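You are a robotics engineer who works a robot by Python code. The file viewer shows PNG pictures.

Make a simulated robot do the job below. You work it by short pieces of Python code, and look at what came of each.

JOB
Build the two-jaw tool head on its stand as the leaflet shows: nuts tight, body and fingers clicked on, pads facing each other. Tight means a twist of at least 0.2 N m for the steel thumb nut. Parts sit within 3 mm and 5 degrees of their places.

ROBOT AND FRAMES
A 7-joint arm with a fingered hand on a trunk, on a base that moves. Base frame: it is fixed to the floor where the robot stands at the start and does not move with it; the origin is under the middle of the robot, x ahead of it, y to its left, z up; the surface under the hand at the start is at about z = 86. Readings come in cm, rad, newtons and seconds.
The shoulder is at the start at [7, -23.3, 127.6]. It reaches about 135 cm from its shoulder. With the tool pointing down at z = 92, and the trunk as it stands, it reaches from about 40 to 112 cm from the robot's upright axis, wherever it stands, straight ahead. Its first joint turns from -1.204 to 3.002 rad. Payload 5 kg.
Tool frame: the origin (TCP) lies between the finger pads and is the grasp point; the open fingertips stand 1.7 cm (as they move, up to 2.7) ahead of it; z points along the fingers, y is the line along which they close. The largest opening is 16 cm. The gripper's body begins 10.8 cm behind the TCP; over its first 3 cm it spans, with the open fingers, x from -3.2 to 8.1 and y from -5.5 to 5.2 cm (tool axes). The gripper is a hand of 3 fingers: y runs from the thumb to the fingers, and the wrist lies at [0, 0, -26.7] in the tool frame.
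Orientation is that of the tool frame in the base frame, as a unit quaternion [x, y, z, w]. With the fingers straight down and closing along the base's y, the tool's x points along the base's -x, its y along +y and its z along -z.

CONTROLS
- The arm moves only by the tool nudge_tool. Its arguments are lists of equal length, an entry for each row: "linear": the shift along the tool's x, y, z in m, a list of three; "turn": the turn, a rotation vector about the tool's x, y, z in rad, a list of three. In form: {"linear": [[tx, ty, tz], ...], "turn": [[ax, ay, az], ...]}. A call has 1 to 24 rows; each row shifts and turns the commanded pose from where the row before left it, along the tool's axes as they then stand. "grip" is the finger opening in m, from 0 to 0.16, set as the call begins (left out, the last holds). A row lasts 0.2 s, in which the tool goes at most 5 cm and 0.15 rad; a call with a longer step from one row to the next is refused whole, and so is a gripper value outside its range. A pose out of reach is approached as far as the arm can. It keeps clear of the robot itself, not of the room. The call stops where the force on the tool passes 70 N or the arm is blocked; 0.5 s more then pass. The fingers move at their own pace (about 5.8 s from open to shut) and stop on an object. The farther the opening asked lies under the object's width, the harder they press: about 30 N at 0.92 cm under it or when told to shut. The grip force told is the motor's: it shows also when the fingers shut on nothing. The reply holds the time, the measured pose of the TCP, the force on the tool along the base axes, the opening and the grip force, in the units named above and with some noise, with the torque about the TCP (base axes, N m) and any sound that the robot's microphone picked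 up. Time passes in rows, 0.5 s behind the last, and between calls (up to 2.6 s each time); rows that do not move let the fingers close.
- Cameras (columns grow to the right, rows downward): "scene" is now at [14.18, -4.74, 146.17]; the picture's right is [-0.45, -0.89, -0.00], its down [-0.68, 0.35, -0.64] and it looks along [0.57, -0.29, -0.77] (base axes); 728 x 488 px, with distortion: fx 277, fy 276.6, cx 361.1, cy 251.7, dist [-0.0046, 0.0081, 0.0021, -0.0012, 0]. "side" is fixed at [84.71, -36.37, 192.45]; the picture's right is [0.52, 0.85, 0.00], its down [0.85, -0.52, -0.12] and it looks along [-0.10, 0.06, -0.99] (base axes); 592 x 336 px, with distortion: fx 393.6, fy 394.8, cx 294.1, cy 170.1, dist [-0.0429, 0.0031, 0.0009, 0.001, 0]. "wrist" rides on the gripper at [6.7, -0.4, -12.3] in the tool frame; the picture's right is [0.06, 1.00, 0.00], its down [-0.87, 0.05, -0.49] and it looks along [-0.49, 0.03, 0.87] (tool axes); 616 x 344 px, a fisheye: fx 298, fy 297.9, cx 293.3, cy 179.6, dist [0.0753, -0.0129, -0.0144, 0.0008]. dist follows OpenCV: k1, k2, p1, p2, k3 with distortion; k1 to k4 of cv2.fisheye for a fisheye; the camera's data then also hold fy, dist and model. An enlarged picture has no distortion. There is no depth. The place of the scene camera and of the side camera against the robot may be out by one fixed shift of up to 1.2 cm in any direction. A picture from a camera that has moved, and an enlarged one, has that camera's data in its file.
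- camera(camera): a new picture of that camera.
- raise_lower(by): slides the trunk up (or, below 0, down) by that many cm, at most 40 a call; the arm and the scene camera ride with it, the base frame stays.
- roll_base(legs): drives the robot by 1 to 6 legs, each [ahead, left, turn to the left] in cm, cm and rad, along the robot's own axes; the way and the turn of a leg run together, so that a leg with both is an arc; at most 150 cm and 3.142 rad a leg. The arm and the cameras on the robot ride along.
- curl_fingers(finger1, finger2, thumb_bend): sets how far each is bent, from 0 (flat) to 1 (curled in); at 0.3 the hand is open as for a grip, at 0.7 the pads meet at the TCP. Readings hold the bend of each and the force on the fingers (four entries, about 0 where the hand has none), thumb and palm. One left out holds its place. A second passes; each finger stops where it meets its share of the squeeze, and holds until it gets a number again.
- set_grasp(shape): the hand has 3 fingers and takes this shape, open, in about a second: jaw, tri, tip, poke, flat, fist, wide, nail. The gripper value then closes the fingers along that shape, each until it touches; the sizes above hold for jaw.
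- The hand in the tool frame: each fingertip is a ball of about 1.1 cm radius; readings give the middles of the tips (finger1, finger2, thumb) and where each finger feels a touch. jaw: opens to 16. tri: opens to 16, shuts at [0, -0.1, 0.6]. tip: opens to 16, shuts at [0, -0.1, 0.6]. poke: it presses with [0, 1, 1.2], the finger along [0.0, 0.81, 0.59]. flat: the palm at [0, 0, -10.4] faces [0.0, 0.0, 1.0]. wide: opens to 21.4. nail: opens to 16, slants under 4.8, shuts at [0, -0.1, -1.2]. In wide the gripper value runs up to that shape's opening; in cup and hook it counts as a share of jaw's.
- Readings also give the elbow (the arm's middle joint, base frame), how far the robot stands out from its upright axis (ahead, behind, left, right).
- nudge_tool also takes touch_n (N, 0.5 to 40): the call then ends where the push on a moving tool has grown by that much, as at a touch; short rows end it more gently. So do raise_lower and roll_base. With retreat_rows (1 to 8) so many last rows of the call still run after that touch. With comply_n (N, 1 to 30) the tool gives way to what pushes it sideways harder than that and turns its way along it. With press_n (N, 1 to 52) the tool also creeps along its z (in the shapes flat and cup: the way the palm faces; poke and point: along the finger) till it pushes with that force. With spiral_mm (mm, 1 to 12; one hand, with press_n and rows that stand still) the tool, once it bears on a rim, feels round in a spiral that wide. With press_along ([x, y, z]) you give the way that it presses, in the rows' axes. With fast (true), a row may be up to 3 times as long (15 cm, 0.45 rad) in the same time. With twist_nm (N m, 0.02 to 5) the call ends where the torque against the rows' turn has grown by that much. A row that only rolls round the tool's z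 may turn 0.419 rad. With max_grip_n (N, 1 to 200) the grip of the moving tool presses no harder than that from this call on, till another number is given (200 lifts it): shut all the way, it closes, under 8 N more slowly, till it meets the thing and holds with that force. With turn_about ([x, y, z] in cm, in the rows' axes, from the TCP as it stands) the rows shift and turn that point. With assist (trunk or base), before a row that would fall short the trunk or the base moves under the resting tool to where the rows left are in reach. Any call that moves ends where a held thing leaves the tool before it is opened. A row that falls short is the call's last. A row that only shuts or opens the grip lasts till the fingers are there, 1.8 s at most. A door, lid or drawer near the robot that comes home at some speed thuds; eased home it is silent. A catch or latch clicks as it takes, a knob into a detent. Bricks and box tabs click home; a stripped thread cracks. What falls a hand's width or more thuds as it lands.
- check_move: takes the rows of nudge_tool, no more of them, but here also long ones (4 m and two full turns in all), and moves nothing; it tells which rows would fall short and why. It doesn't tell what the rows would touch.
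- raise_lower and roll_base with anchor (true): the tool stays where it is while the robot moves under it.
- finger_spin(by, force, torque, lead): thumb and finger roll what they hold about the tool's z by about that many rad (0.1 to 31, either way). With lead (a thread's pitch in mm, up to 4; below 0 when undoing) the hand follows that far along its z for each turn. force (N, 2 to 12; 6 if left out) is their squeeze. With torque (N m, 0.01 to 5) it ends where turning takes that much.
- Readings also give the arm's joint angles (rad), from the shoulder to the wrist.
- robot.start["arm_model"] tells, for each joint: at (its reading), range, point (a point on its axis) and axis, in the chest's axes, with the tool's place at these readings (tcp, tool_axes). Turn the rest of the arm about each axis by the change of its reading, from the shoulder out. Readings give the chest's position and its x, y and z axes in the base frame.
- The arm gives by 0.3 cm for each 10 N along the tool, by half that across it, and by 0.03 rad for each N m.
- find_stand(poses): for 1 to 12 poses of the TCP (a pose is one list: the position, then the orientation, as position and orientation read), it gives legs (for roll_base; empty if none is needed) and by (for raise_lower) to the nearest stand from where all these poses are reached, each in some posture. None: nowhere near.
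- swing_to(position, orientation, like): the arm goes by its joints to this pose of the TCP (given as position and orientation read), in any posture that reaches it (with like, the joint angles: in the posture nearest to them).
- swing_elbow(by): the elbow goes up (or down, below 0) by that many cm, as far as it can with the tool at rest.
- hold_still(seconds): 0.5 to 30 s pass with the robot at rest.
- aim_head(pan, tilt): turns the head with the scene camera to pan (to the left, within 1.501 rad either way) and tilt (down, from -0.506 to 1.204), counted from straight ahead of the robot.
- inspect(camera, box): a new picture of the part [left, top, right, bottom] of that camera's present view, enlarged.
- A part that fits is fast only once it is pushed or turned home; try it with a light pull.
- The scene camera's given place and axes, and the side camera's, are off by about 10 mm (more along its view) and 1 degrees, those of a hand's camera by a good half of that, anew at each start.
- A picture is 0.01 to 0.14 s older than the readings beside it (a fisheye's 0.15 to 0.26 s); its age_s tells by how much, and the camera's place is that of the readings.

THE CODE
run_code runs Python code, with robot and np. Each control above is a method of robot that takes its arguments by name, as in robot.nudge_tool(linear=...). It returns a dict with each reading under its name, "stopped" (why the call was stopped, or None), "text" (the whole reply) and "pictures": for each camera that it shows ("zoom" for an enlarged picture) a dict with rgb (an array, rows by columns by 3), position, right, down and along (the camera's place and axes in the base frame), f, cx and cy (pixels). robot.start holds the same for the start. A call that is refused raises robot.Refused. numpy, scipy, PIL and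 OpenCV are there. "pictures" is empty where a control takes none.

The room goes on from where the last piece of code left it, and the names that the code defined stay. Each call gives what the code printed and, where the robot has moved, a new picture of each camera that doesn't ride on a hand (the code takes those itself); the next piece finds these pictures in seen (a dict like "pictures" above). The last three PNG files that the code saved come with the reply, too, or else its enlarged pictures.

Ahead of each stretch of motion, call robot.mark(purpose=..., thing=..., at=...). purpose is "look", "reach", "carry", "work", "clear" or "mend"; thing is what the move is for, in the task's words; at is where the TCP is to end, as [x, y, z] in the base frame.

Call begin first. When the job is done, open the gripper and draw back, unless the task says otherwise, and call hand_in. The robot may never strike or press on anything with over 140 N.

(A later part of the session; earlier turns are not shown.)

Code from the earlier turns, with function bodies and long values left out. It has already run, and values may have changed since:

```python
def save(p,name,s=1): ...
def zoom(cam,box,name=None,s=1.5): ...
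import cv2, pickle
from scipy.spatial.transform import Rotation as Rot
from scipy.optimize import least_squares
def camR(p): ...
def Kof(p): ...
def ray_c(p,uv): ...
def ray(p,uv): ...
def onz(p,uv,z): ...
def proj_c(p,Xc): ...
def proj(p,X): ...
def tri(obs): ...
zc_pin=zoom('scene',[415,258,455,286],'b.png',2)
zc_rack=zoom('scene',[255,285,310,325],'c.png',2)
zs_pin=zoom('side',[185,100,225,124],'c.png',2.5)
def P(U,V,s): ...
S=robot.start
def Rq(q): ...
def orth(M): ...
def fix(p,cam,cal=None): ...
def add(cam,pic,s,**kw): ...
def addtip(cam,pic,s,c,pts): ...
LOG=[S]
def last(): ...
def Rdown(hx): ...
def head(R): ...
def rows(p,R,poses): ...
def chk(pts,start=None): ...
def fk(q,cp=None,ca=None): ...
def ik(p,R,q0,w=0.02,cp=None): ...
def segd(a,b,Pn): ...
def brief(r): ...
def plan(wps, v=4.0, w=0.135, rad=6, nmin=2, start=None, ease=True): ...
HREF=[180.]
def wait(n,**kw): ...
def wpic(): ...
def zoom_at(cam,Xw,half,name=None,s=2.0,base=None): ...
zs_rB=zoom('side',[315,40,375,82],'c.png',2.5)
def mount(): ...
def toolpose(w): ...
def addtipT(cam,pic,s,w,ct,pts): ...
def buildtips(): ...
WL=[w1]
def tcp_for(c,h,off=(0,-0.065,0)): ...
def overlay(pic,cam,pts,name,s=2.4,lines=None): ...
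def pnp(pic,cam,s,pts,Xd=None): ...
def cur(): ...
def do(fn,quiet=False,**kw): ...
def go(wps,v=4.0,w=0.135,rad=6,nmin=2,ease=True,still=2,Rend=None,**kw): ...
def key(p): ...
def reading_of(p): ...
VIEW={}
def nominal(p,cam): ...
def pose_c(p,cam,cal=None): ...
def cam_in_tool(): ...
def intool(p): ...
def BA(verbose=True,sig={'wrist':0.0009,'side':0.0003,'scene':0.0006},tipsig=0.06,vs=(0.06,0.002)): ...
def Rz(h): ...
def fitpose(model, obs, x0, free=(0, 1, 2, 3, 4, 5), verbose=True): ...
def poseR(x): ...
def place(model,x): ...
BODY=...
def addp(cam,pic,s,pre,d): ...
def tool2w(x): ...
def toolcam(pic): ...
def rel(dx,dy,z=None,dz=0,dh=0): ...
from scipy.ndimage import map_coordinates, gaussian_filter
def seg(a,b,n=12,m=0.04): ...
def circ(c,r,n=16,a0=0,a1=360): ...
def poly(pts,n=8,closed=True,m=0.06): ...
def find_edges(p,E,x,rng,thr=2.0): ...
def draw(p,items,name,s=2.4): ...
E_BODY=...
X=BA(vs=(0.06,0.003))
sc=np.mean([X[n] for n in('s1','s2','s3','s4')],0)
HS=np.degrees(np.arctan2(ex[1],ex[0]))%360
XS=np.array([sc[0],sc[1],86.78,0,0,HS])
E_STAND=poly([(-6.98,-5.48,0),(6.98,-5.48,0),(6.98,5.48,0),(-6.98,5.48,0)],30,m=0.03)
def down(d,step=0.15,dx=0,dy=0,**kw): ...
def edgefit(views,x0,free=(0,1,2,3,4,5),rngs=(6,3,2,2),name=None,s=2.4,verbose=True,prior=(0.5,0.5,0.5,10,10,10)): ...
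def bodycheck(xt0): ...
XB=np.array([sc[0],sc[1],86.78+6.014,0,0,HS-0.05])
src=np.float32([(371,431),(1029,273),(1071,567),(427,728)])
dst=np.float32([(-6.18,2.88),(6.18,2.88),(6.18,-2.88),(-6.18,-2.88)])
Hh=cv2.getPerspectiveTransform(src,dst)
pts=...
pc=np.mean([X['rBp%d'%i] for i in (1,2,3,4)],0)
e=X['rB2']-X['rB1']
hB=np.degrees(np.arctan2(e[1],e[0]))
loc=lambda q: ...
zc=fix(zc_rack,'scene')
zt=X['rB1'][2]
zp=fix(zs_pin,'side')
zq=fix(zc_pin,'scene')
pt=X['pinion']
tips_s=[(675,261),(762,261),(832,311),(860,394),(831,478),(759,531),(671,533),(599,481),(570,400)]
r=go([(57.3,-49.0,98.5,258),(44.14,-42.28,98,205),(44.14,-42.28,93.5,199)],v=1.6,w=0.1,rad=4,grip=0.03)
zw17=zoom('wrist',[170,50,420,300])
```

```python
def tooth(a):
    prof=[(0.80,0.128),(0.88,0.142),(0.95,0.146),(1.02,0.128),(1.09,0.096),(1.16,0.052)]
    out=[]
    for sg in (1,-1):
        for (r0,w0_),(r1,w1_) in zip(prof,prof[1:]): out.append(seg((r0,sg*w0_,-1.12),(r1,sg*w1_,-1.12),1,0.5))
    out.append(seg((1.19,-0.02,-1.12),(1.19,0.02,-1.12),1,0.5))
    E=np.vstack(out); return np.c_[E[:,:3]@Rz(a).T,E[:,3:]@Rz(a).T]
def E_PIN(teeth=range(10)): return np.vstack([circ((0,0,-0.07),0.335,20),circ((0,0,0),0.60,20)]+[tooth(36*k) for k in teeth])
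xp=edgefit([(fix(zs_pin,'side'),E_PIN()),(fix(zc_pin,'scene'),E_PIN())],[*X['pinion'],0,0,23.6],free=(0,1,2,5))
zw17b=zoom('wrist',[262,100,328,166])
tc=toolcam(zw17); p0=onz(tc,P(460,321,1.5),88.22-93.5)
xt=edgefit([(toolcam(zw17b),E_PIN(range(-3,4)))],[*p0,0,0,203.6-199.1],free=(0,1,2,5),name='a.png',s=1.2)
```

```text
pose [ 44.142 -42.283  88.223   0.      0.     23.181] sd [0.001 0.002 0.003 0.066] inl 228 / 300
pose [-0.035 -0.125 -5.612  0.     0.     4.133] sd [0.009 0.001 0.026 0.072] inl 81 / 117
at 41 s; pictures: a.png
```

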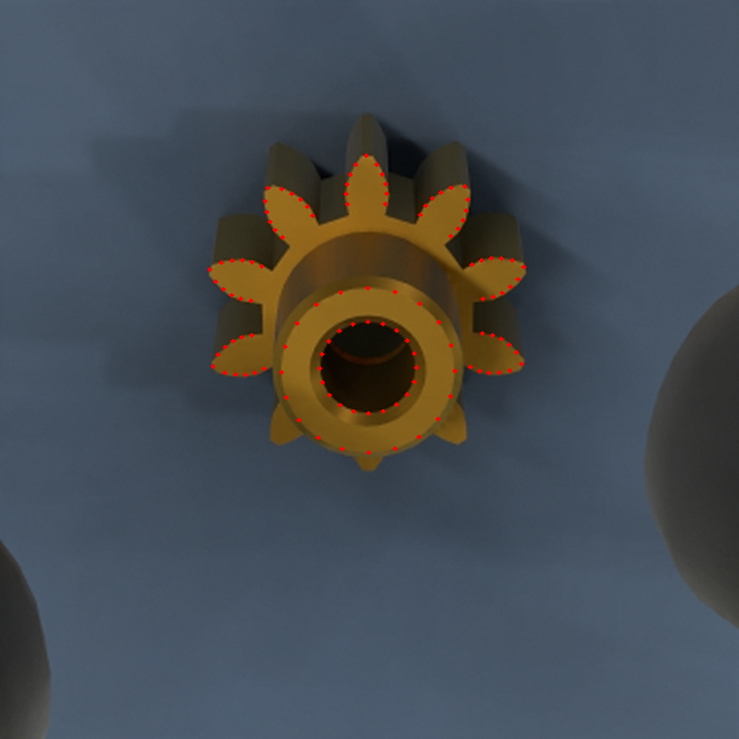

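```python
def localize(obs=(),edges=(),sp=0.15,sr=0.006,rngs=(12,6,3,2),verbose=True,cam='wrist'):
    # refine VIEW of one stand from known world points (pic,scale,{name:uv}) and edge models (pic,E,x)
    pic0=(obs[0][0] if obs else edges[0][0]); k=key(pic0); v=VIEW.get(k,np.zeros(6)).copy(); VIEW[k]=np.zeros(6); o,R=pose_c(pic0,cam)
    D=np.array([ray_c(p,P(*uv,s))[0] for p,s,d in obs for uv in d.values()]).reshape(-1,3); W=np.array([X[n] for p,s,d in obs for n in d]).reshape(-1,3)
    def mk(p,v):
        Rv=Rot.from_rotvec(v[3:]).as_matrix()@R; q=dict(p); q.update(position=o+v[:3],right=Rv[:,0],down=Rv[:,1],along=Rv[:,2]); return q
    for p,E,x in edges:
        if '_g' not in p: p['_g']=gaussian_filter(p['rgb'].astype(float),(0.6,0.6,0))
    for rng in (rngs if edges else (2,)):
        M=[find_edges(mk(p,v),E,np.array(x),rng) for p,E,x in edges]
        def f(v,full=True):
            u=(W-o-v[:3])@(Rot.from_rotvec(v[3:]).as_matrix()@R); a=np.cross(u/np.linalg.norm(u,axis=1,keepdims=True),D).ravel()/0.001
            b=[(((proj(mk(p,v),E[:,:3]@poseR(x).T+np.array(x[:3]))-m)*n).sum(1))[ok]/0.6 for (p,E,x),(m,n,ok) in zip(edges,M)]
            e=np.concatenate([a]+b)
            if not full: return e
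            c=max(1.2,rng/2); return np.r_[np.sign(e)*c*np.sqrt(np.log1p((e/c)**2)),v[:3]/sp,v[3:]/sr]
        r=least_squares(f,v,x_scale=[.1]*3+[.005]*3); v=r.x
    VIEW[k]=v; e=f(v,False)
    if verbose: print('view',v[:3],np.degrees(v[3:]),'sd',np.sqrt(np.diag(np.linalg.inv(r.jac.T@r.jac)))*[1,1,1,57,57,57],'inl',int((abs(e)<2).sum()),'/',len(e))
    if cam=='wrist':
        o,R=pose_c(pic0,'wrist'); t,Rc=cam_in_tool(); Rt=R@Rc.T; pt=o-Rt@t
        if verbose: print('true tcp',pt,'head %.2f'%(head(Rt)%360),'tilt',np.degrees(Rt[:2,2]))
        return pt,Rt
X.update({'B'+k:v for k,v in place(BODY,XB).items()})
TP=localize(obs=[(zw17,1.5,dict(pinion=(460,321),s1=(286,662),p1=(334,644),lBR=(480,698)))])
draw(fix(zw17,'wrist'),[(E_BODY,XB),(E_STAND,XS),(E_PIN(),xp)],'a.png',1.2)
```

```text
view [ 0.269 -0.035  0.012] [-0.179 -0.202 -0.036] sd [0.067 0.082 0.108 0.255 0.231 0.146] inl 11 / 12
true tcp [ 44.255 -42.288  93.526] head 199.08 tilt [ 0.165 -0.65 ]
at 41 s; pictures: a.png
```

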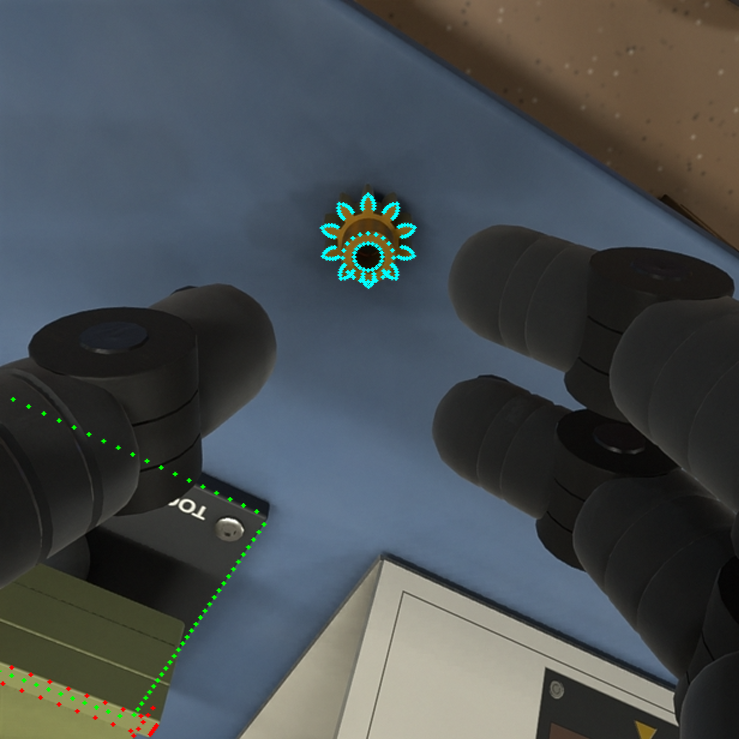

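```python
TRUE={}
def cur():
    if len(LOG) in TRUE: return TRUE[len(LOG)]
    r=last(); return np.array(r['position'],float), Rq(r['orientation'])
def settrue(tp): TRUE[len(LOG)]=tp
settrue(TP)
_tooth=tooth
def tooth(a):
    E=_tooth(a); E[:,:2]*=0.985; return E
tg=tcp_for((44.142,-42.283,88.53),185.5,(0.775,0.03,0))
r=go([tg],v=1.5,grip=0.019)
zw18=zoom('wrist',[170,50,420,300]); overlay(zw18,'wrist',{n:X[n] for n in('pinion','s1','p1','lBR')},'a.png',1.5)
```

```text
rows 8
t 42.7 pos [44.81, -42.22, 88.6] head 185.50 tilt [-0.25  0.45] F [0.3, -0.1, 0.2] T [0.03, 0.0, 0.03] gap 1.87 gf 0.1 stopped None
   ff [0.0, 0.1, 0.0, 0.0, 0.1, 0.0] tips [[1.55, 2.17, 0.59], [-1.51, 1.89, 0.59], [-0.07, -2.06, 0.41]] q [2.162, 1.311, -2.334, 2.452, -1.337, -0.045, 0.983]
    {'mean force': [0.23, 0.42, -0.25], "joints allow a turn about the tool's z of": [1.92, -3.84]}
at 43 s; pictures: scene, side, a.png
```

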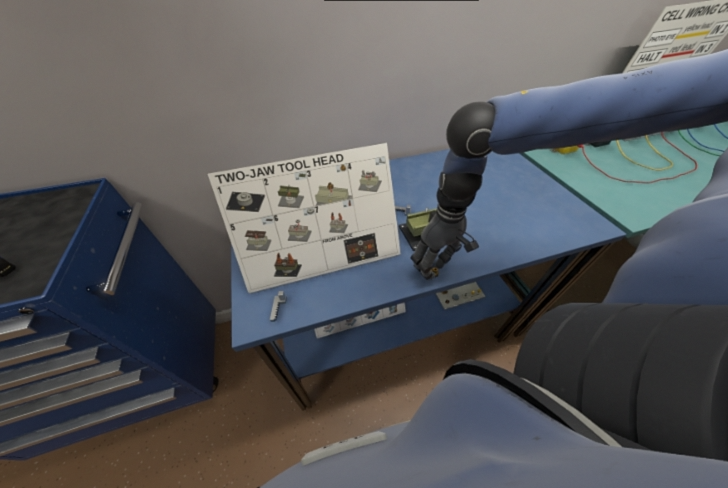

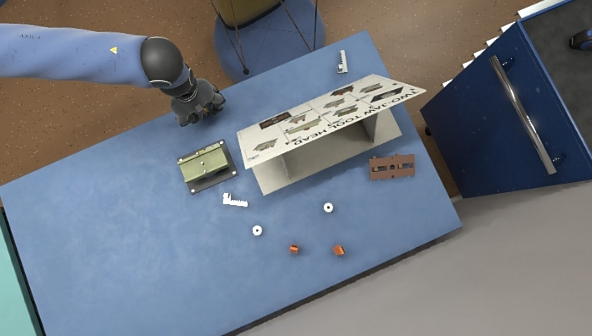

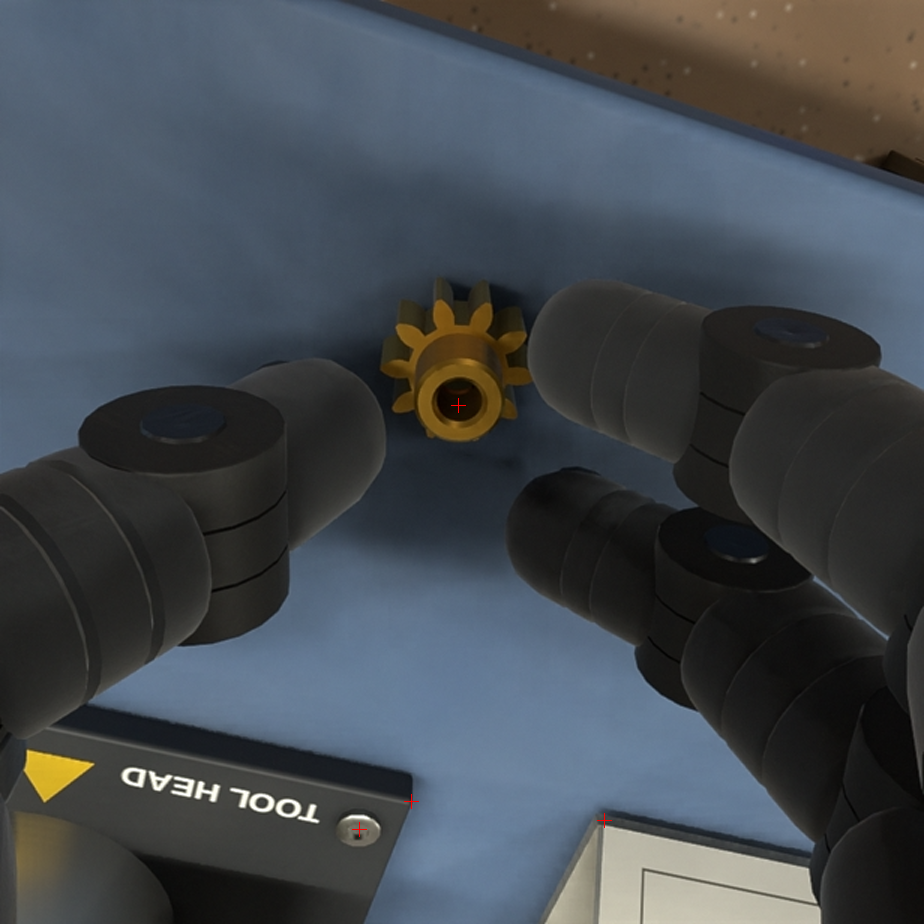

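```python
def pin_in_hand(x0,name=None,free=(0,1,2,5),rngs=(24,12,6,3,2),teeth=range(-2,2)):
    z=zoom('wrist',[255,120,335,200]); return z,edgefit([(toolcam(z),E_PIN(teeth))],x0,free=free,rngs=rngs,name=name,s=1.0)
p0=onz(toolcam(zw18),P(459,402,1.5),-0.37); z,xt=pin_in_hand([*p0,0,0,17.7])
r=wait(5,grip=0.003,max_grip_n=10)
z,xt2=pin_in_hand(xt,'a.png')
```

```text
pose [ 0.681 -0.025 -0.447  0.     0.    18.016] sd [0.009 0.002 0.02  0.116] inl 48 / 84
t 44.7 pos [44.67, -42.11, 88.71] head 185.62 tilt [-0.37  0.56] F [-0.2, 0.0, 1.9] T [0.03, 0.02, 0.01] gap 0.14 gf 10.3 stopped None
   ff [8.4, 0.0, 0.1, 0.0, 8.4, 0.0] tips [[1.51, 1.51, 0.81], [-1.58, 0.33, 0.37], [0.05, -1.18, 0.38]] q [2.164, 1.311, -2.334, 2.45, -1.339, -0.044, 0.981]
    {'mean force': [-0.08, -0.08, 0.97], 'touch': [[1.25, 0.85, 0.86], None, [0.34, -0.44, 0.66]], "joints allow a turn about the tool's z of": [1.92, -3.84]}
pose [ 0.741 -0.167 -0.325  0.     0.    30.687] sd [0.011 0.002 0.023 0.138] inl 33 / 84
at 45 s; pictures: scene, side, a.png
```

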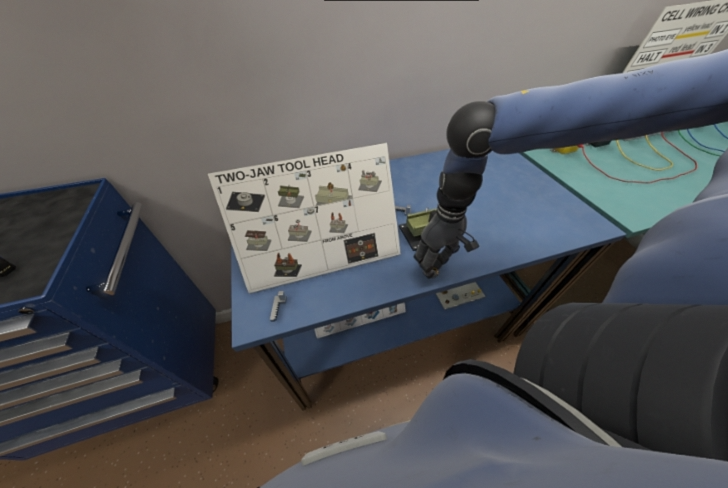

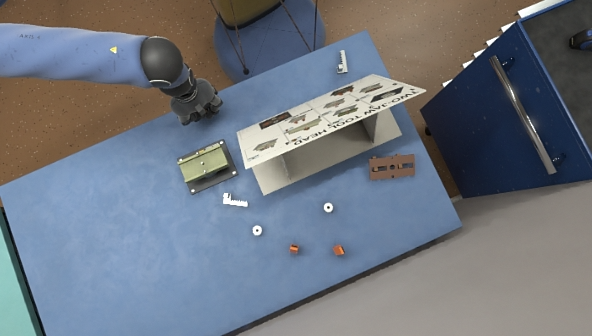

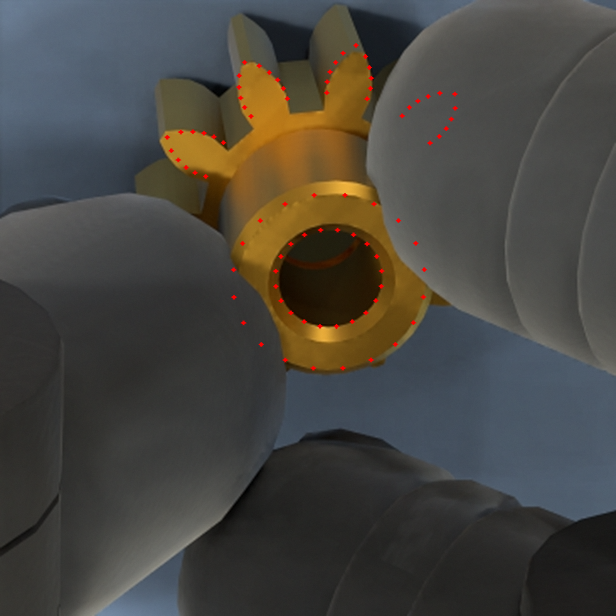

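```python
PINM={'top':(0,0,-0.07)}
for k in range(-5,5):
    a=np.radians(36*k); PINM['t%d'%k]=(1.172*np.cos(a),1.172*np.sin(a),-1.12); PINM['b%d'%k]=(1.172*np.cos(a),1.172*np.sin(a),-2.22)
z19=z
xt3=fitpose(PINM,[(toolcam(z19),1,{'top':(329,277),'t0':(248,62),'b0':(236,14),'t-1':(357,51),'b-1':(337,5),'t1':(163,137),'b1':(161,81),'b2':(137,181)})],xt2)
def E_PIN2(teeth=(-1,0,1),side=True):
    out=[circ((0,0,-0.07),0.335,24)]+[tooth(36*k) for k in teeth]
    for k in teeth:
        E=tooth(36*k); E[:,2]=-2.22; out.append(E[[4,9,10]])
    return np.vstack(out)
xt3=edgefit([(toolcam(z19),E_PIN2())],xt3,rngs=(8,4,3),name='a.png',s=1)
zc19=zoom_at('scene',(44.1,-42.3,88.5),(24,16),'b.png',1.0)
```

```text
pose [ 0.702 -0.188 -0.438  4.442  2.574 26.204] sd [0.021 0.005 0.049 0.183 0.238 0.2  ] res [0.005 0.013 0.008 0.002 0.019 0.017 0.023 0.016]
pose [ 0.688 -0.188 -0.445  4.505  2.03  26.113] sd [0.012 0.003 0.025 0.136 0.168 0.144] inl 36 / 66
at 45 s; pictures: a.png, b.png
```

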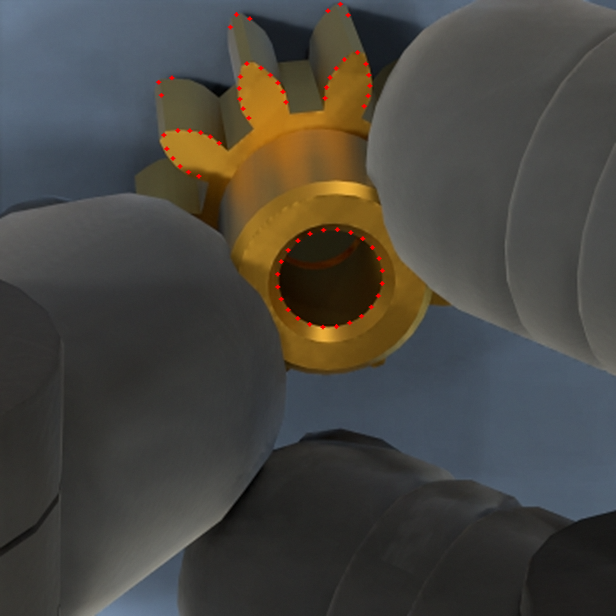

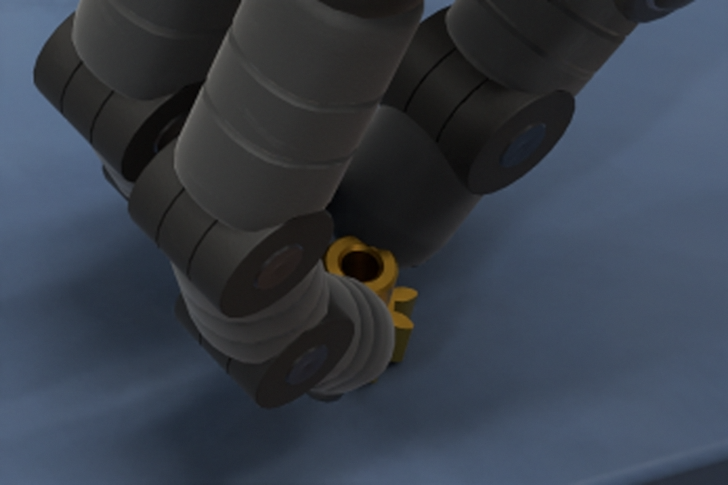

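```python
F0=Rdown(0)
def tool_for(xw,xt):
    R=poseR(xw)@poseR(xt).T@F0; return np.array(xw[:3])-R@F0.T@np.array(xt[:3]),R
def wp_of(p,R,href=None):
    z=R[:,2]; ax=np.cross([0,0,-1.],z); s=np.linalg.norm(ax); tv=ax/max(s,1e-12)*np.arctan2(s,-z[2])
    h=head(Rot.from_rotvec(-tv).as_matrix()@R); href=HREF[0] if href is None else href
    h=(h-href+180)%360-180+href
    return (*p,h),tv
def x_of(p,R):
    z=R[:,2]; ax=np.cross([0,0,1.],z); s=np.linalg.norm(ax); tv=ax/max(s,1e-12)*np.arctan2(s,z[2])
    return np.r_[p,np.degrees(tv[:2]),head(Rot.from_rotvec(-tv).as_matrix()@R)]
def obj_world(xt,tp=None):
    p,R=cur() if tp is None else tp; return x_of(p+R@F0.T@np.array(xt[:3]),R@F0.T@poseR(xt))
def obj_tool(xw,tp=None):
    p,R=cur() if tp is None else tp; return x_of(F0@R.T@(np.array(xw[:3])-p),F0@R.T@poseR(xw))
def in_body(xw): R=poseR(XB); return x_of(R.T@(np.array(xw[:3])-XB[:3]),R.T@poseR(xw))
def from_body(xl): R=poseR(XB); return x_of(XB[:3]+R@np.array(xl[:3],float),R@poseR(xl))
def go(wps,v=4.0,w=0.135,rad=6,nmin=2,ease=True,still=2,Rend=None,**kw):
    p,R=cur(); w0_,T0=wp_of(p,R)
    Q=plan(wps,v,w,rad,nmin,start=(p,Rdown(w0_[3])),ease=ease)
    T1=np.zeros(3) if Rend is None else (T0 if isinstance(Rend,str) else np.array(Rend))
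    d=np.diff(np.vstack([w0_,Q]),axis=0); c=np.cumsum(np.maximum(np.linalg.norm(d[:,:3],axis=1)/v,np.abs(np.radians(d[:,3]))/w)+1e-9); c/=c[-1]
    L,T=rows(p,R,[(q[:3],Rot.from_rotvec(T0+(T1-T0)*ci).as_matrix()@Rdown(q[3])) for ci,q in zip(c,Q)])
    L+=[[0,0,0]]*still; T+=[[0,0,0]]*still
    k=int(np.ceil(len(L)/24)); m=int(np.ceil(len(L)/k)); print('rows',len(L))
    for i in range(0,len(L),m):
        r=do('nudge_tool',linear=L[i:i+m],turn=T[i:i+m],**kw)
        if r['stopped']: break
    HREF[0]=wps[-1][3]
    return r
def rel(dx,dy,z=None,dz=0,dh=0):
    w,_=wp_of(*cur()); q=np.array(w[:3])+Rz(w[3])@np.array([dx,dy,dz])
    if z is not None:q[2]=z
    return (*q,w[3]+dh)
def brief(r):
    R=Rq(r['orientation'])
    print('t',r['time'],'pos',r['position'],'head %.1f'%(head(R)%360),'tilt',np.degrees(R[:2,2]).round(1),'F',r.get('mean force',r['wrist_force']),'T',r['torque'],'gap',r['finger_gap'],'gf',r['gripper_force'],'STOP '+r['stopped'] if r['stopped'] else '')
    ff=r.get('finger forces'); print('   ff',[ff[0],ff[1],ff[4]],'tips',r.get('fingertips'))
    ex={k:v for k,v in r.items() if k not in S and k not in('pictures','mean force') and not k.startswith('joints allow') and not k.startswith('stopped')}
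    if ex: print('   ',ex)
robot.mark(purpose='carry',thing='pinion',at=[58.1,-50.0,94.3])
r=go([rel(0,0,dz=1.2)],v=0.7,Rend='keep')
z20=zoom('wrist',[255,115,335,195]); xt4=edgefit([(toolcam(z20),E_PIN2())],xt3,rngs=(16,8,4,3),name='a.png',s=1)
```

```text
rows 6
t 46.0 pos [44.69, -42.08, 89.8] head 185.6 tilt [-0.3  0.4] F [0.03, -0.32, -0.42] T [0.0, 0.0, -0.01] gap 0.13 gf 10.0 
   ff [8.3, 0.0, 8.6] tips [[1.51, 1.51, 0.81], [-1.58, 0.33, 0.37], [0.05, -1.18, 0.38]]
    {'touch': [[1.06, 0.76, 0.81], None, [0.31, -0.41, 0.61]]}
pose [ 0.894 -0.142 -0.12   2.388  7.654 27.585] sd [0.011 0.003 0.023 0.115 0.164 0.157] inl 43 / 66
at 46 s; pictures: scene, side, a.png
```

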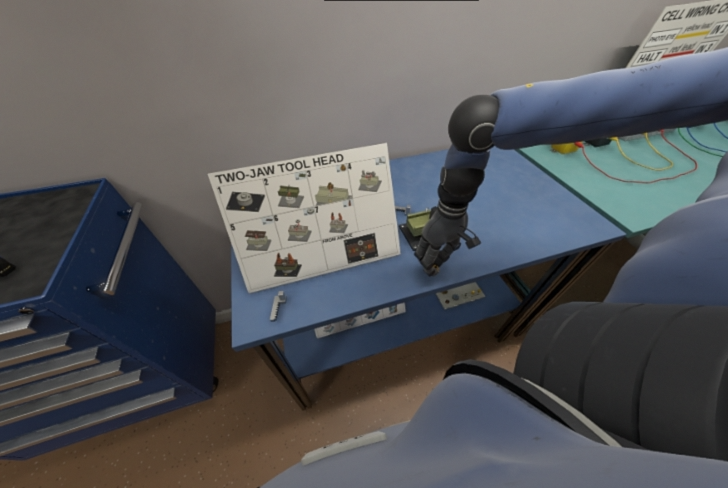

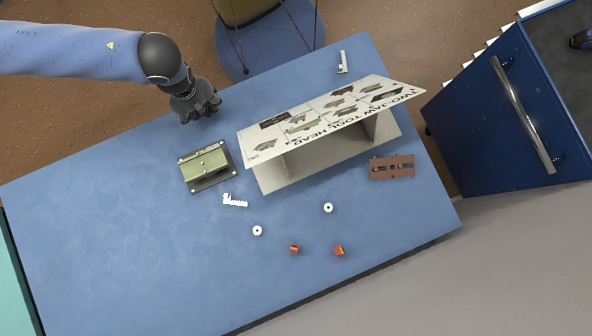

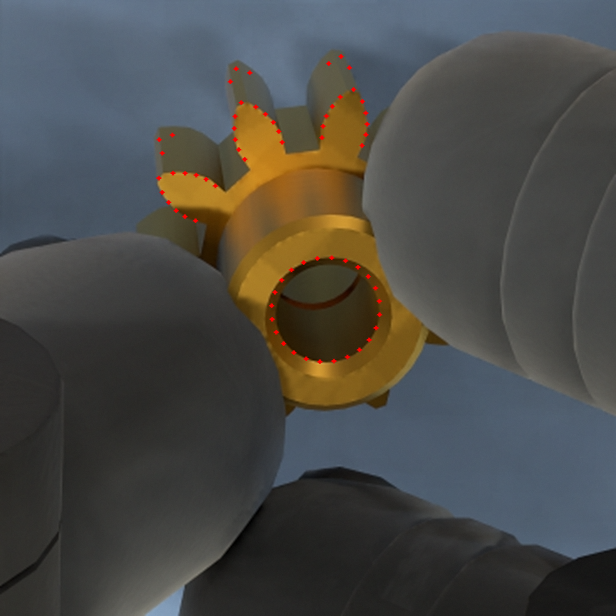

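```python
r=do('hold_still',seconds=1.0)
z21=zoom('wrist',[255,115,335,195]); xt5=edgefit([(toolcam(z21),E_PIN2())],xt4,rngs=(16,8,4,3),name='a.png',s=1)
zc21=zoom_at('scene',(44.1,-42.3,89.2),(21,14),'b.png',1.0)
```

```text
t 47.0 pos [44.7, -42.08, 89.8] head 185.6 tilt [-0.3  0.4] F [-0.11, -0.1, -0.37] T [0.03, -0.04, 0.02] gap 0.13 gf 9.9 
   ff [8.3, 0.0, 8.7] tips [[1.51, 1.51, 0.81], [-1.58, 0.33, 0.37], [0.05, -1.18, 0.38]]
    {'touch': [[1.13, 0.77, 0.78], None, [0.45, -0.36, 0.57]]}
pose [ 0.893 -0.141 -0.121  2.445  7.611 27.606] sd [0.011 0.003 0.023 0.12  0.169 0.161] inl 41 / 66
at 47 s; pictures: scene, side, a.png, b.png
```

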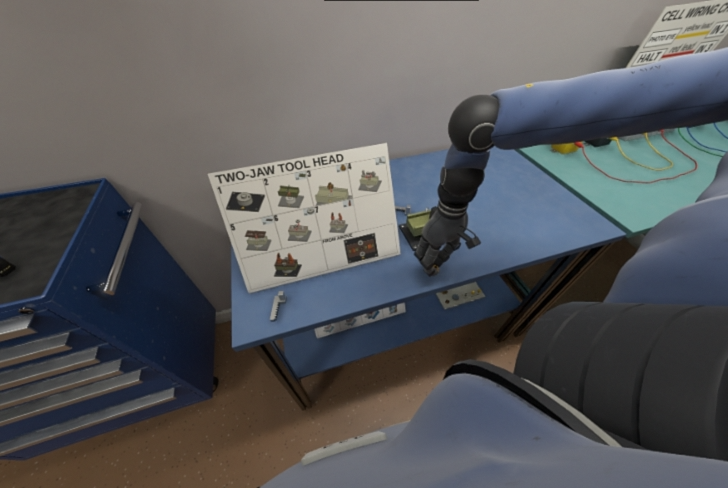

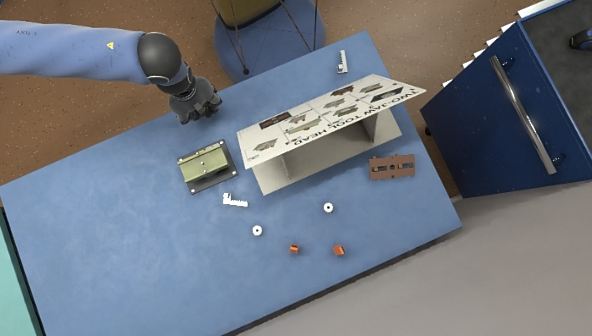

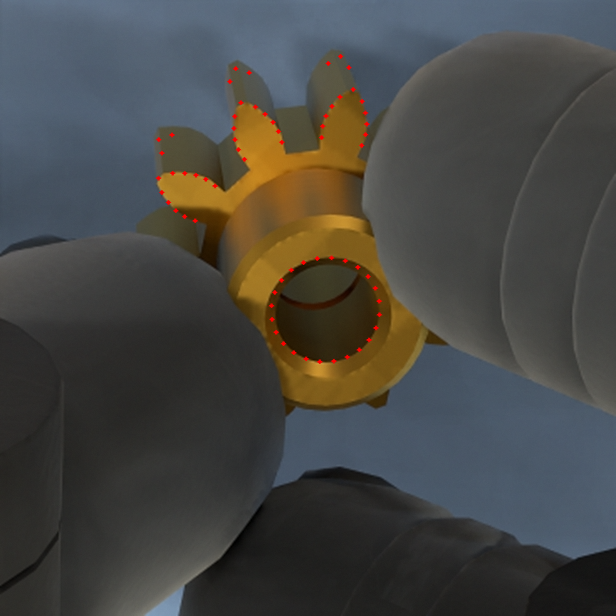

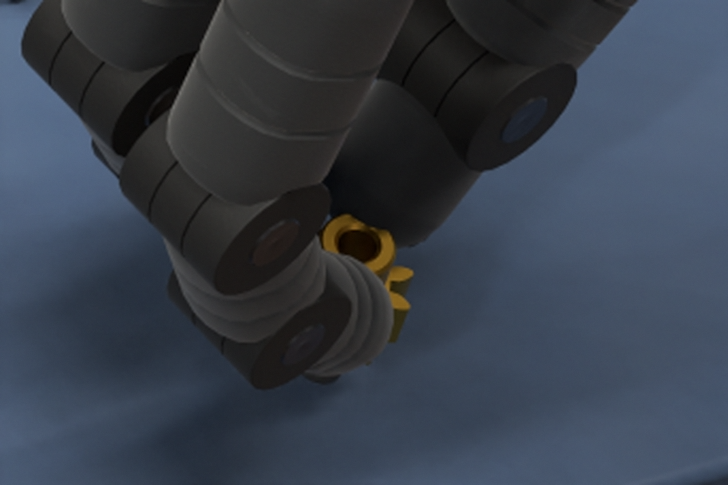

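```python
xt6=edgefit([(toolcam(z21),E_PIN2())],[0.77,-0.155,-0.38,2.4,7.6,27.6],free=(0,1,3,4,5),rngs=(8,4,3))
xw=from_body([0,0,0.43+0.6+2.22,0,0,90-1.0+4*36])
p,R=tool_for(xw,xt6); wp,tv=wp_of(p,R,110); print(wp,np.degrees(tv))
c=rel(0,0)
L,T=rows(*cur(),[((c[0]+1,c[1]-0.5,98),Rdown(170)),((wp[0],wp[1],98.3),R),(p,R),(p-[0,0,2.2],R)]); print(robot.check_move(linear=L,turn=T)['text'])
r=go([(c[0]+1,c[1]-0.5,98.6,165),(wp[0],wp[1],98.6,wp[3]+2),wp],v=2.5,w=0.12,rad=4,Rend=tv)
zw22=zoom('wrist',[130,0,470,340]); draw(fix(zw22,'wrist'),[(E_BODY,XB),(E_STAND,XS)],'a.png',1.5)
zc22=zoom_at('scene',(58,-49.3,93),(30,20)); draw(fix(zc22,'scene'),[(E_BODY,XB),(E_PIN2(),obj_world(xt6))],'b.png',1.5)
```

```text
pose [ 0.757 -0.159 -0.38   2.891  5.022 27.78 ] sd [0.002 0.002 0.115 0.106 0.136] inl 34 / 66
(np.float64(58.050559864233065), np.float64(-50.09956680481675), np.float64(96.34783161955238), np.float64(107.17152054128758)) [ 5.652 -1.279  0.   ]
every row is in reach
fingertips at the last pose, as now bent (base frame): [[59.1, -48.3, 93.6], [58.9, -51.5, 93.6], [57.0, -50.5, 93.6]]
rows 17
t 50.5 pos [57.97, -50.21, 96.28] head 107.2 tilt [1.6 5.6] F [0.0, 0.29, -0.52] T [-0.02, 0.02, 0.01] gap 0.13 gf 10.2 
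   ff [8.5, 0.0, 8.7] tips [[1.52, 1.36, 0.7], [-1.58, 0.33, 0.37], [0.05, -1.23, 0.5]]
    {'touch': [[1.12, 0.83, 0.85], None, [0.36, -0.34, 0.68]]}
at 51 s; pictures: scene, side, a.png, b.png
```

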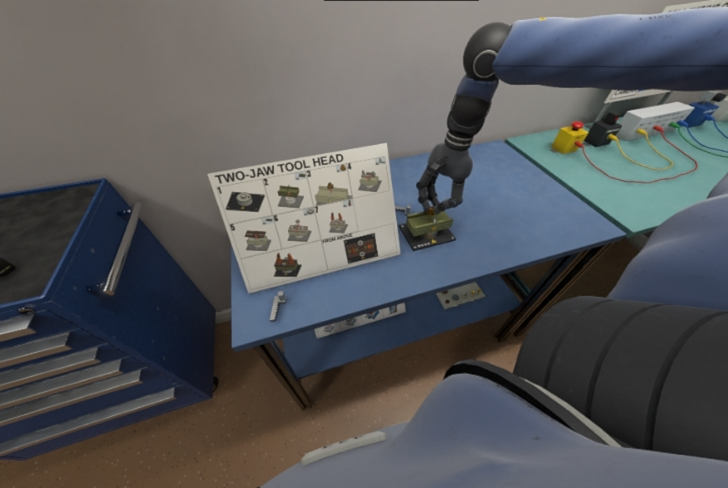

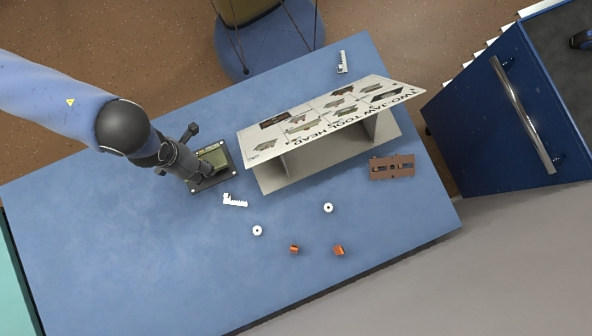

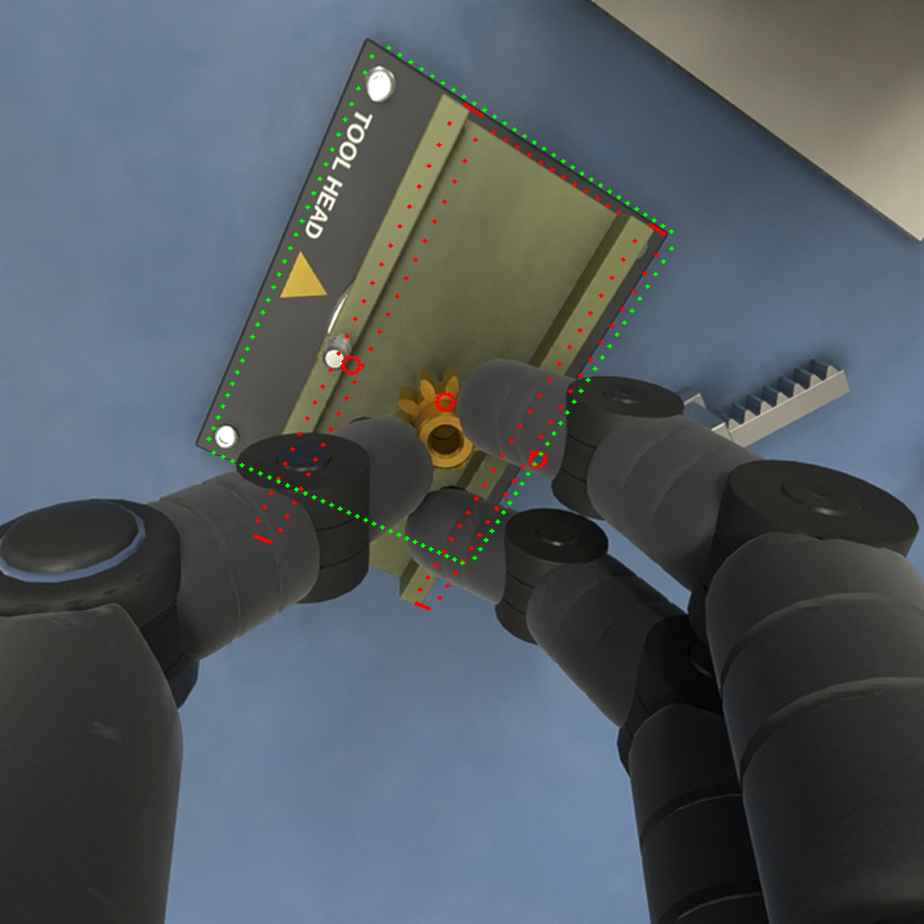

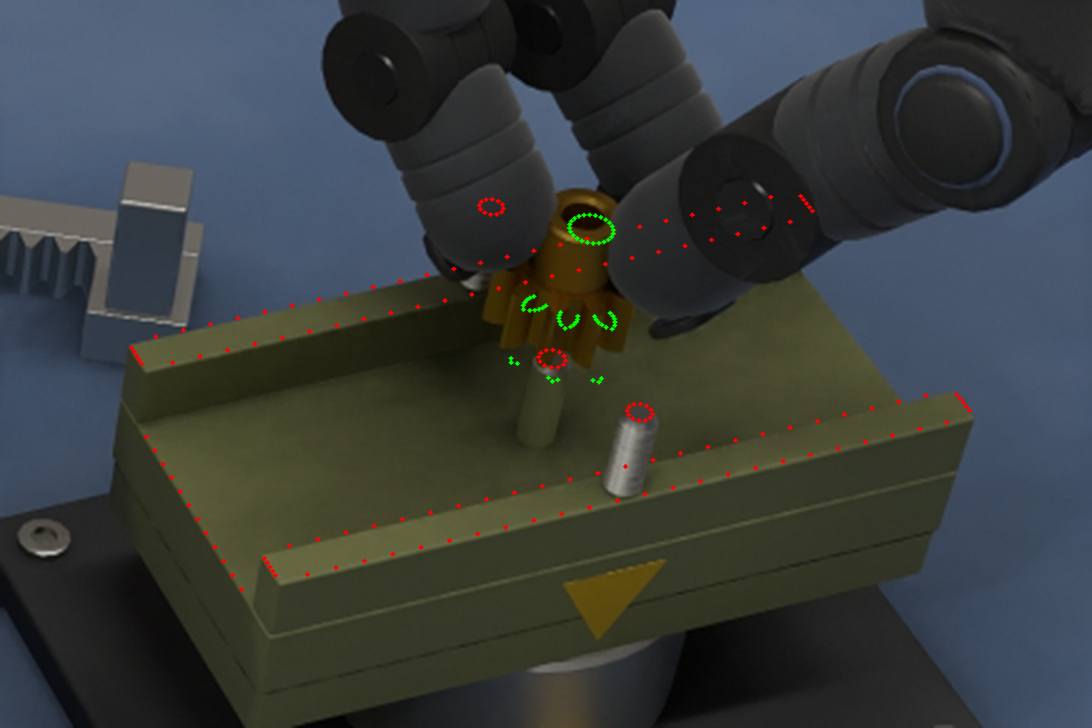

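```python
def loc_body(z,init=None,rngs=(16,8,4,2,2),E=None,verbose=True):
    if init is not None: VIEW[key(z)]=np.array(init).copy()
    tp=localize(edges=[(z,E_BODY if E is None else E,XB),(z,E_STAND,XS)],rngs=rngs,sp=0.3,sr=0.01,verbose=verbose); settrue(tp); LASTV[0]=VIEW[key(z)].copy(); return tp
LASTV=[np.zeros(6)]
def loc_scene(z,E=None): localize(edges=[(z,E_BODY if E is None else E,XB)],rngs=(5,3,2),sp=0.03,sr=0.001,cam='scene')
localize(obs=[(zw22,1.5,dict(s1=(380,85),s2=(226,437),p1=(368,40),BstudF=(335,358),BbFL=(444,95),BbBL=(656,230)))],sp=0.3)
loc_body(zw22,rngs=(4,2,2)); loc_scene(zc22)
z22=zoom('wrist',[255,115,335,195]); zc22b=zoom_at('scene',(58,-49.3,94.5),(15,10))
xw=fitpose(PINM,[(fix(z22,'wrist'),1,{'top':(326,310),'t0':(243,103),'b0':(235,61),'t-1':(352,91),'b-1':(337,51),'t1':(158,179),'b1':(159,127)}),(fix(zc22,'scene'),1.5,{'top':(582,216),'b0':(541,362),'b1':(587,366),'b-1':(501,346)})],obj_world(xt6))
xw=edgefit([(fix(z22,'wrist'),E_PIN2()),(fix(zc22b,'scene'),E_PIN2((-2,-1,0,1,2)))],xw,rngs=(6,4,3),name=['a.png','b.png'],s=1)
print('in body',in_body(xw),'in hand',obj_tool(xw))
```

```text
view [ 0.399 -0.049  0.112] [0.169 0.127 0.146] sd [0.047 0.044 0.041 0.129 0.141 0.097] inl 17 / 18
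true tcp [ 58.353 -50.214  96.372] head 107.29 tilt [1.47  5.812]
view [ 0.461 -0.058  0.011] [0.169 0.22  0.053] sd [0.014 0.017 0.01  0.047 0.041 0.035] inl 190 / 211
true tcp [ 58.386 -50.227  96.266] head 107.19 tilt [1.386 5.81 ]
view [ 0.03  -0.031 -0.022] [-0.004 -0.034 -0.001] sd [0.027 0.027 0.028 0.023 0.023 0.024] inl 109 / 125
pose [ 58.309 -49.407  96.04   -0.04    0.28  134.034] sd [0.006 0.01  0.024 0.275 0.174 0.246] res [0.02  0.01  0.008 0.006 0.01  0.022 0.03  0.084 0.075 0.034 0.057]
pose [ 58.25  -49.41   96.05   -1.51   -0.229 133.068] sd [0.003 0.003 0.006 0.13  0.138 0.155] inl 61 / 160
in body [   0.076    0.277    3.256    0.439   -1.463 -128.883] in hand [ 0.798 -0.097 -0.294  3.257  6.668 26.041]
at 51 s; pictures: a.png, b.png
```

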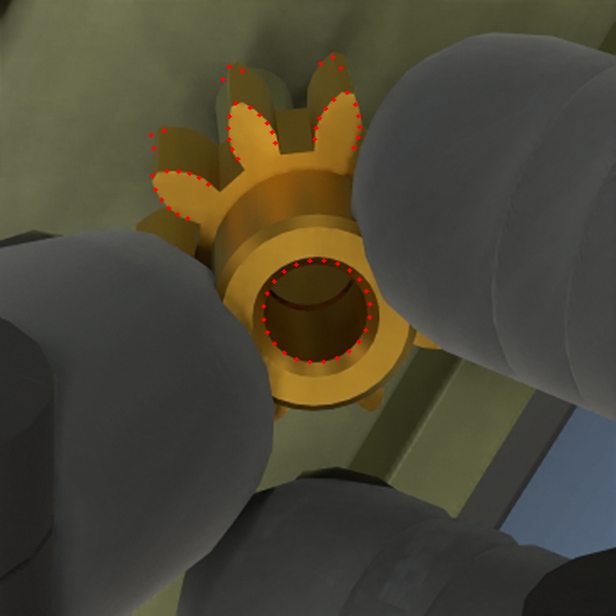

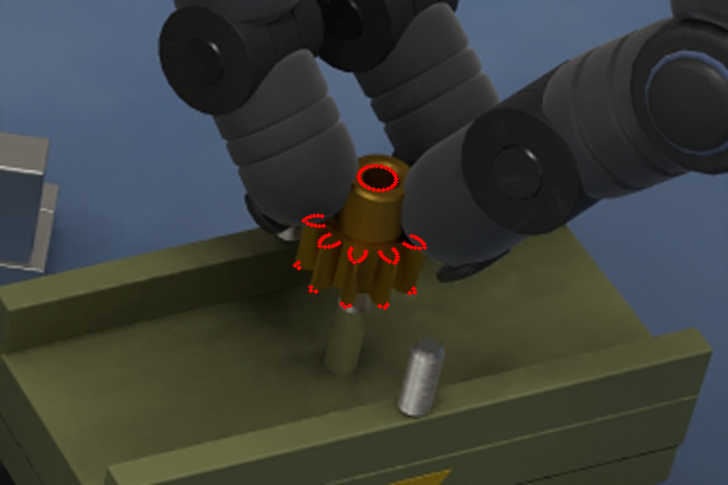

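```python
xtp=obj_tool(xw); xtp[4]-=0.4
def bring(xl,xt,v=0.5,**kw):
    p,R=tool_for(from_body(xl),xt); wp,tv=wp_of(p,R); return go([wp],v=v,w=0.05,Rend=tv,**kw)
def where(xt,box=[130,0,470,340],E=None,verbose=False):
    z=zoom('wrist',box); loc_body(z,LASTV[0],E=E,verbose=verbose); xl=in_body(obj_world(xt)); print('in body',xl,'view',LASTV[0][:3]); return z,xl
r=bring([0,0,0.43+0.2+2.22,0,0,-127.5],xtp)
z,xl=where(xtp,verbose=True)
zc=zoom_at('scene',(58,-49.3,93),(30,20)); loc_scene(zc); zcb=zoom_at('scene',(58,-49.3,94.3),(15,10)); draw(fix(zcb,'scene'),[(E_PIN2(),from_body(xl))],'a.png',1)
```

```text
rows 5
t 51.6 pos [57.92, -50.13, 95.88] head 108.3 tilt [1.1 6.4] F [0.13, 0.44, -0.24] T [-0.01, 0.02, -0.02] gap 0.13 gf 9.9 
   ff [8.5, 0.1, 8.7] tips [[1.52, 1.36, 0.7], [-1.58, 0.33, 0.37], [0.05, -1.23, 0.5]]
    {'touch': [[1.13, 0.87, 0.84], None, [0.38, -0.42, 0.63]]}
view [ 0.331 -0.039 -0.036] [0.164 0.053 0.087] sd [0.014 0.016 0.009 0.046 0.042 0.035] inl 199 / 230
true tcp [ 58.247 -50.127  95.828] head 108.34 tilt [1.048 6.569]
in body [  -0.002    0.108    2.829   -0.033   -0.396 -127.729] view [ 0.331 -0.039 -0.036]
view [ 0.026 -0.016 -0.018] [-0.015 -0.033  0.005] sd [0.027 0.026 0.028 0.022 0.023 0.024] inl 114 / 130
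at 52 s; pictures: scene, side, a.png
```

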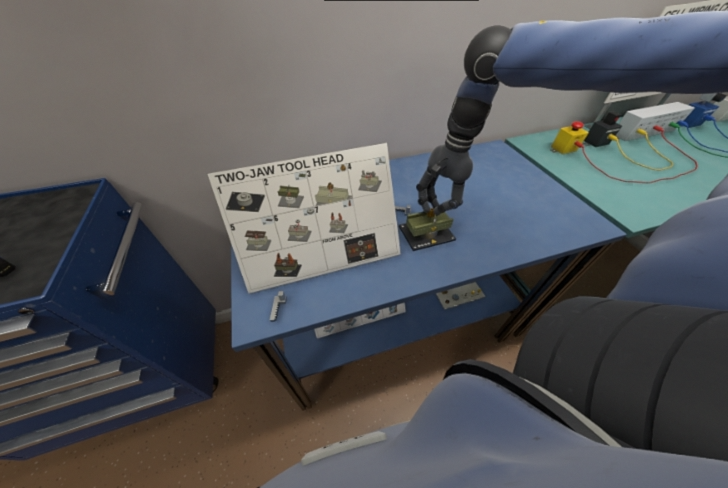

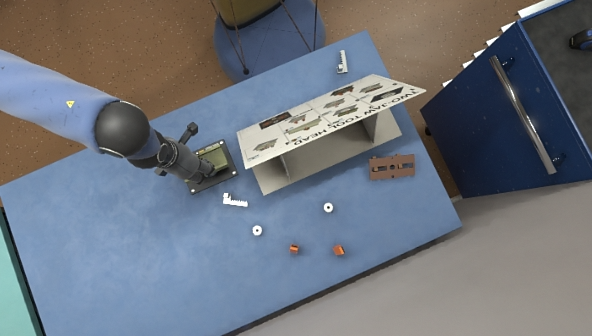

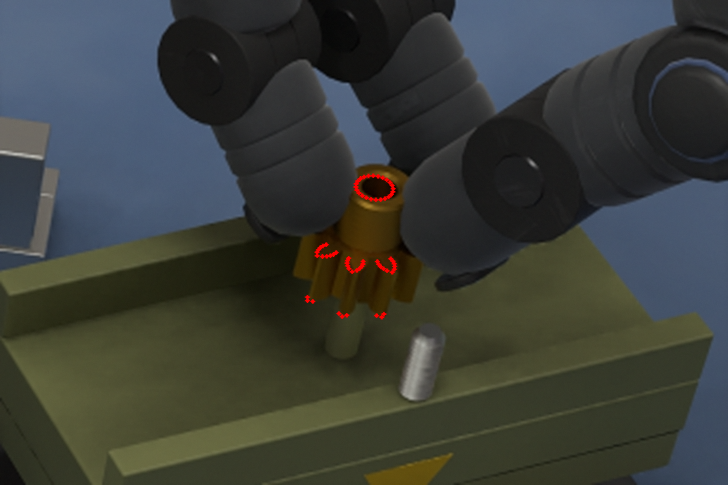

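```python
def sink(d,db=(0,0),step=0.15,lead=0.05,still=0,**kw):
    n=int(np.ceil(abs(d-lead)/step)); p,R=cur(); w=Rz(HS)@np.array([db[0],db[1],-lead])
    L=[(R.T@w/100).tolist()]+[(R.T@np.array([0,0,-(d-lead)/n])/100).tolist()]*n+[[0,0,0]]*still
    return do('nudge_tool',linear=L,turn=[[0,0,0]]*len(L),**kw)
r=sink(1.9,(-0.01,-0.11),touch_n=3,still=2)
z,xl=where(xtp)
zc=zoom_at('scene',(58,-49.3,93),(30,20)); loc_scene(zc); zcb=zoom_at('scene',(58,-49.3,93.3),(15,10)); draw(fix(zcb,'scene'),[(E_PIN2(),from_body([0,0,1.08,0,0,-127.7]))],'a.png',1)
z23=zoom('wrist',[255,115,335,195]); draw(fix(z23,'wrist'),[(E_PIN2(),from_body([0,0,1.08,0,0,-127.7]))],'b.png',1)
```

```text
t 54.4 pos [57.77, -49.99, 94.71] head 108.2 tilt [1.1 6.4] F [1.1, 1.0, -1.1] T [0.02, -0.01, -0.01] gap 0.13 gf 10.6 STOP stopped in row 11: the force on the tool changed by as much as was asked; the commanded pose now lies on the row's line, as far along as the tool got
   ff [9.7, 0.1, 8.4] tips [[1.52, 1.36, 0.7], [-1.58, 0.33, 0.37], [0.05, -1.23, 0.5]]
    {'touch': [[1.09, 0.72, 0.79], None, [0.39, -0.42, 0.61]]}
in body [   0.002   -0.107    1.71     0.023   -0.387 -127.818] view [ 0.251 -0.153  0.012]
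view [ 0.035 -0.035 -0.024] [-0.025 -0.016  0.022] sd [0.027 0.027 0.028 0.023 0.023 0.024] inl 105 / 113
at 54 s; pictures: scene, side, a.png, b.png
```

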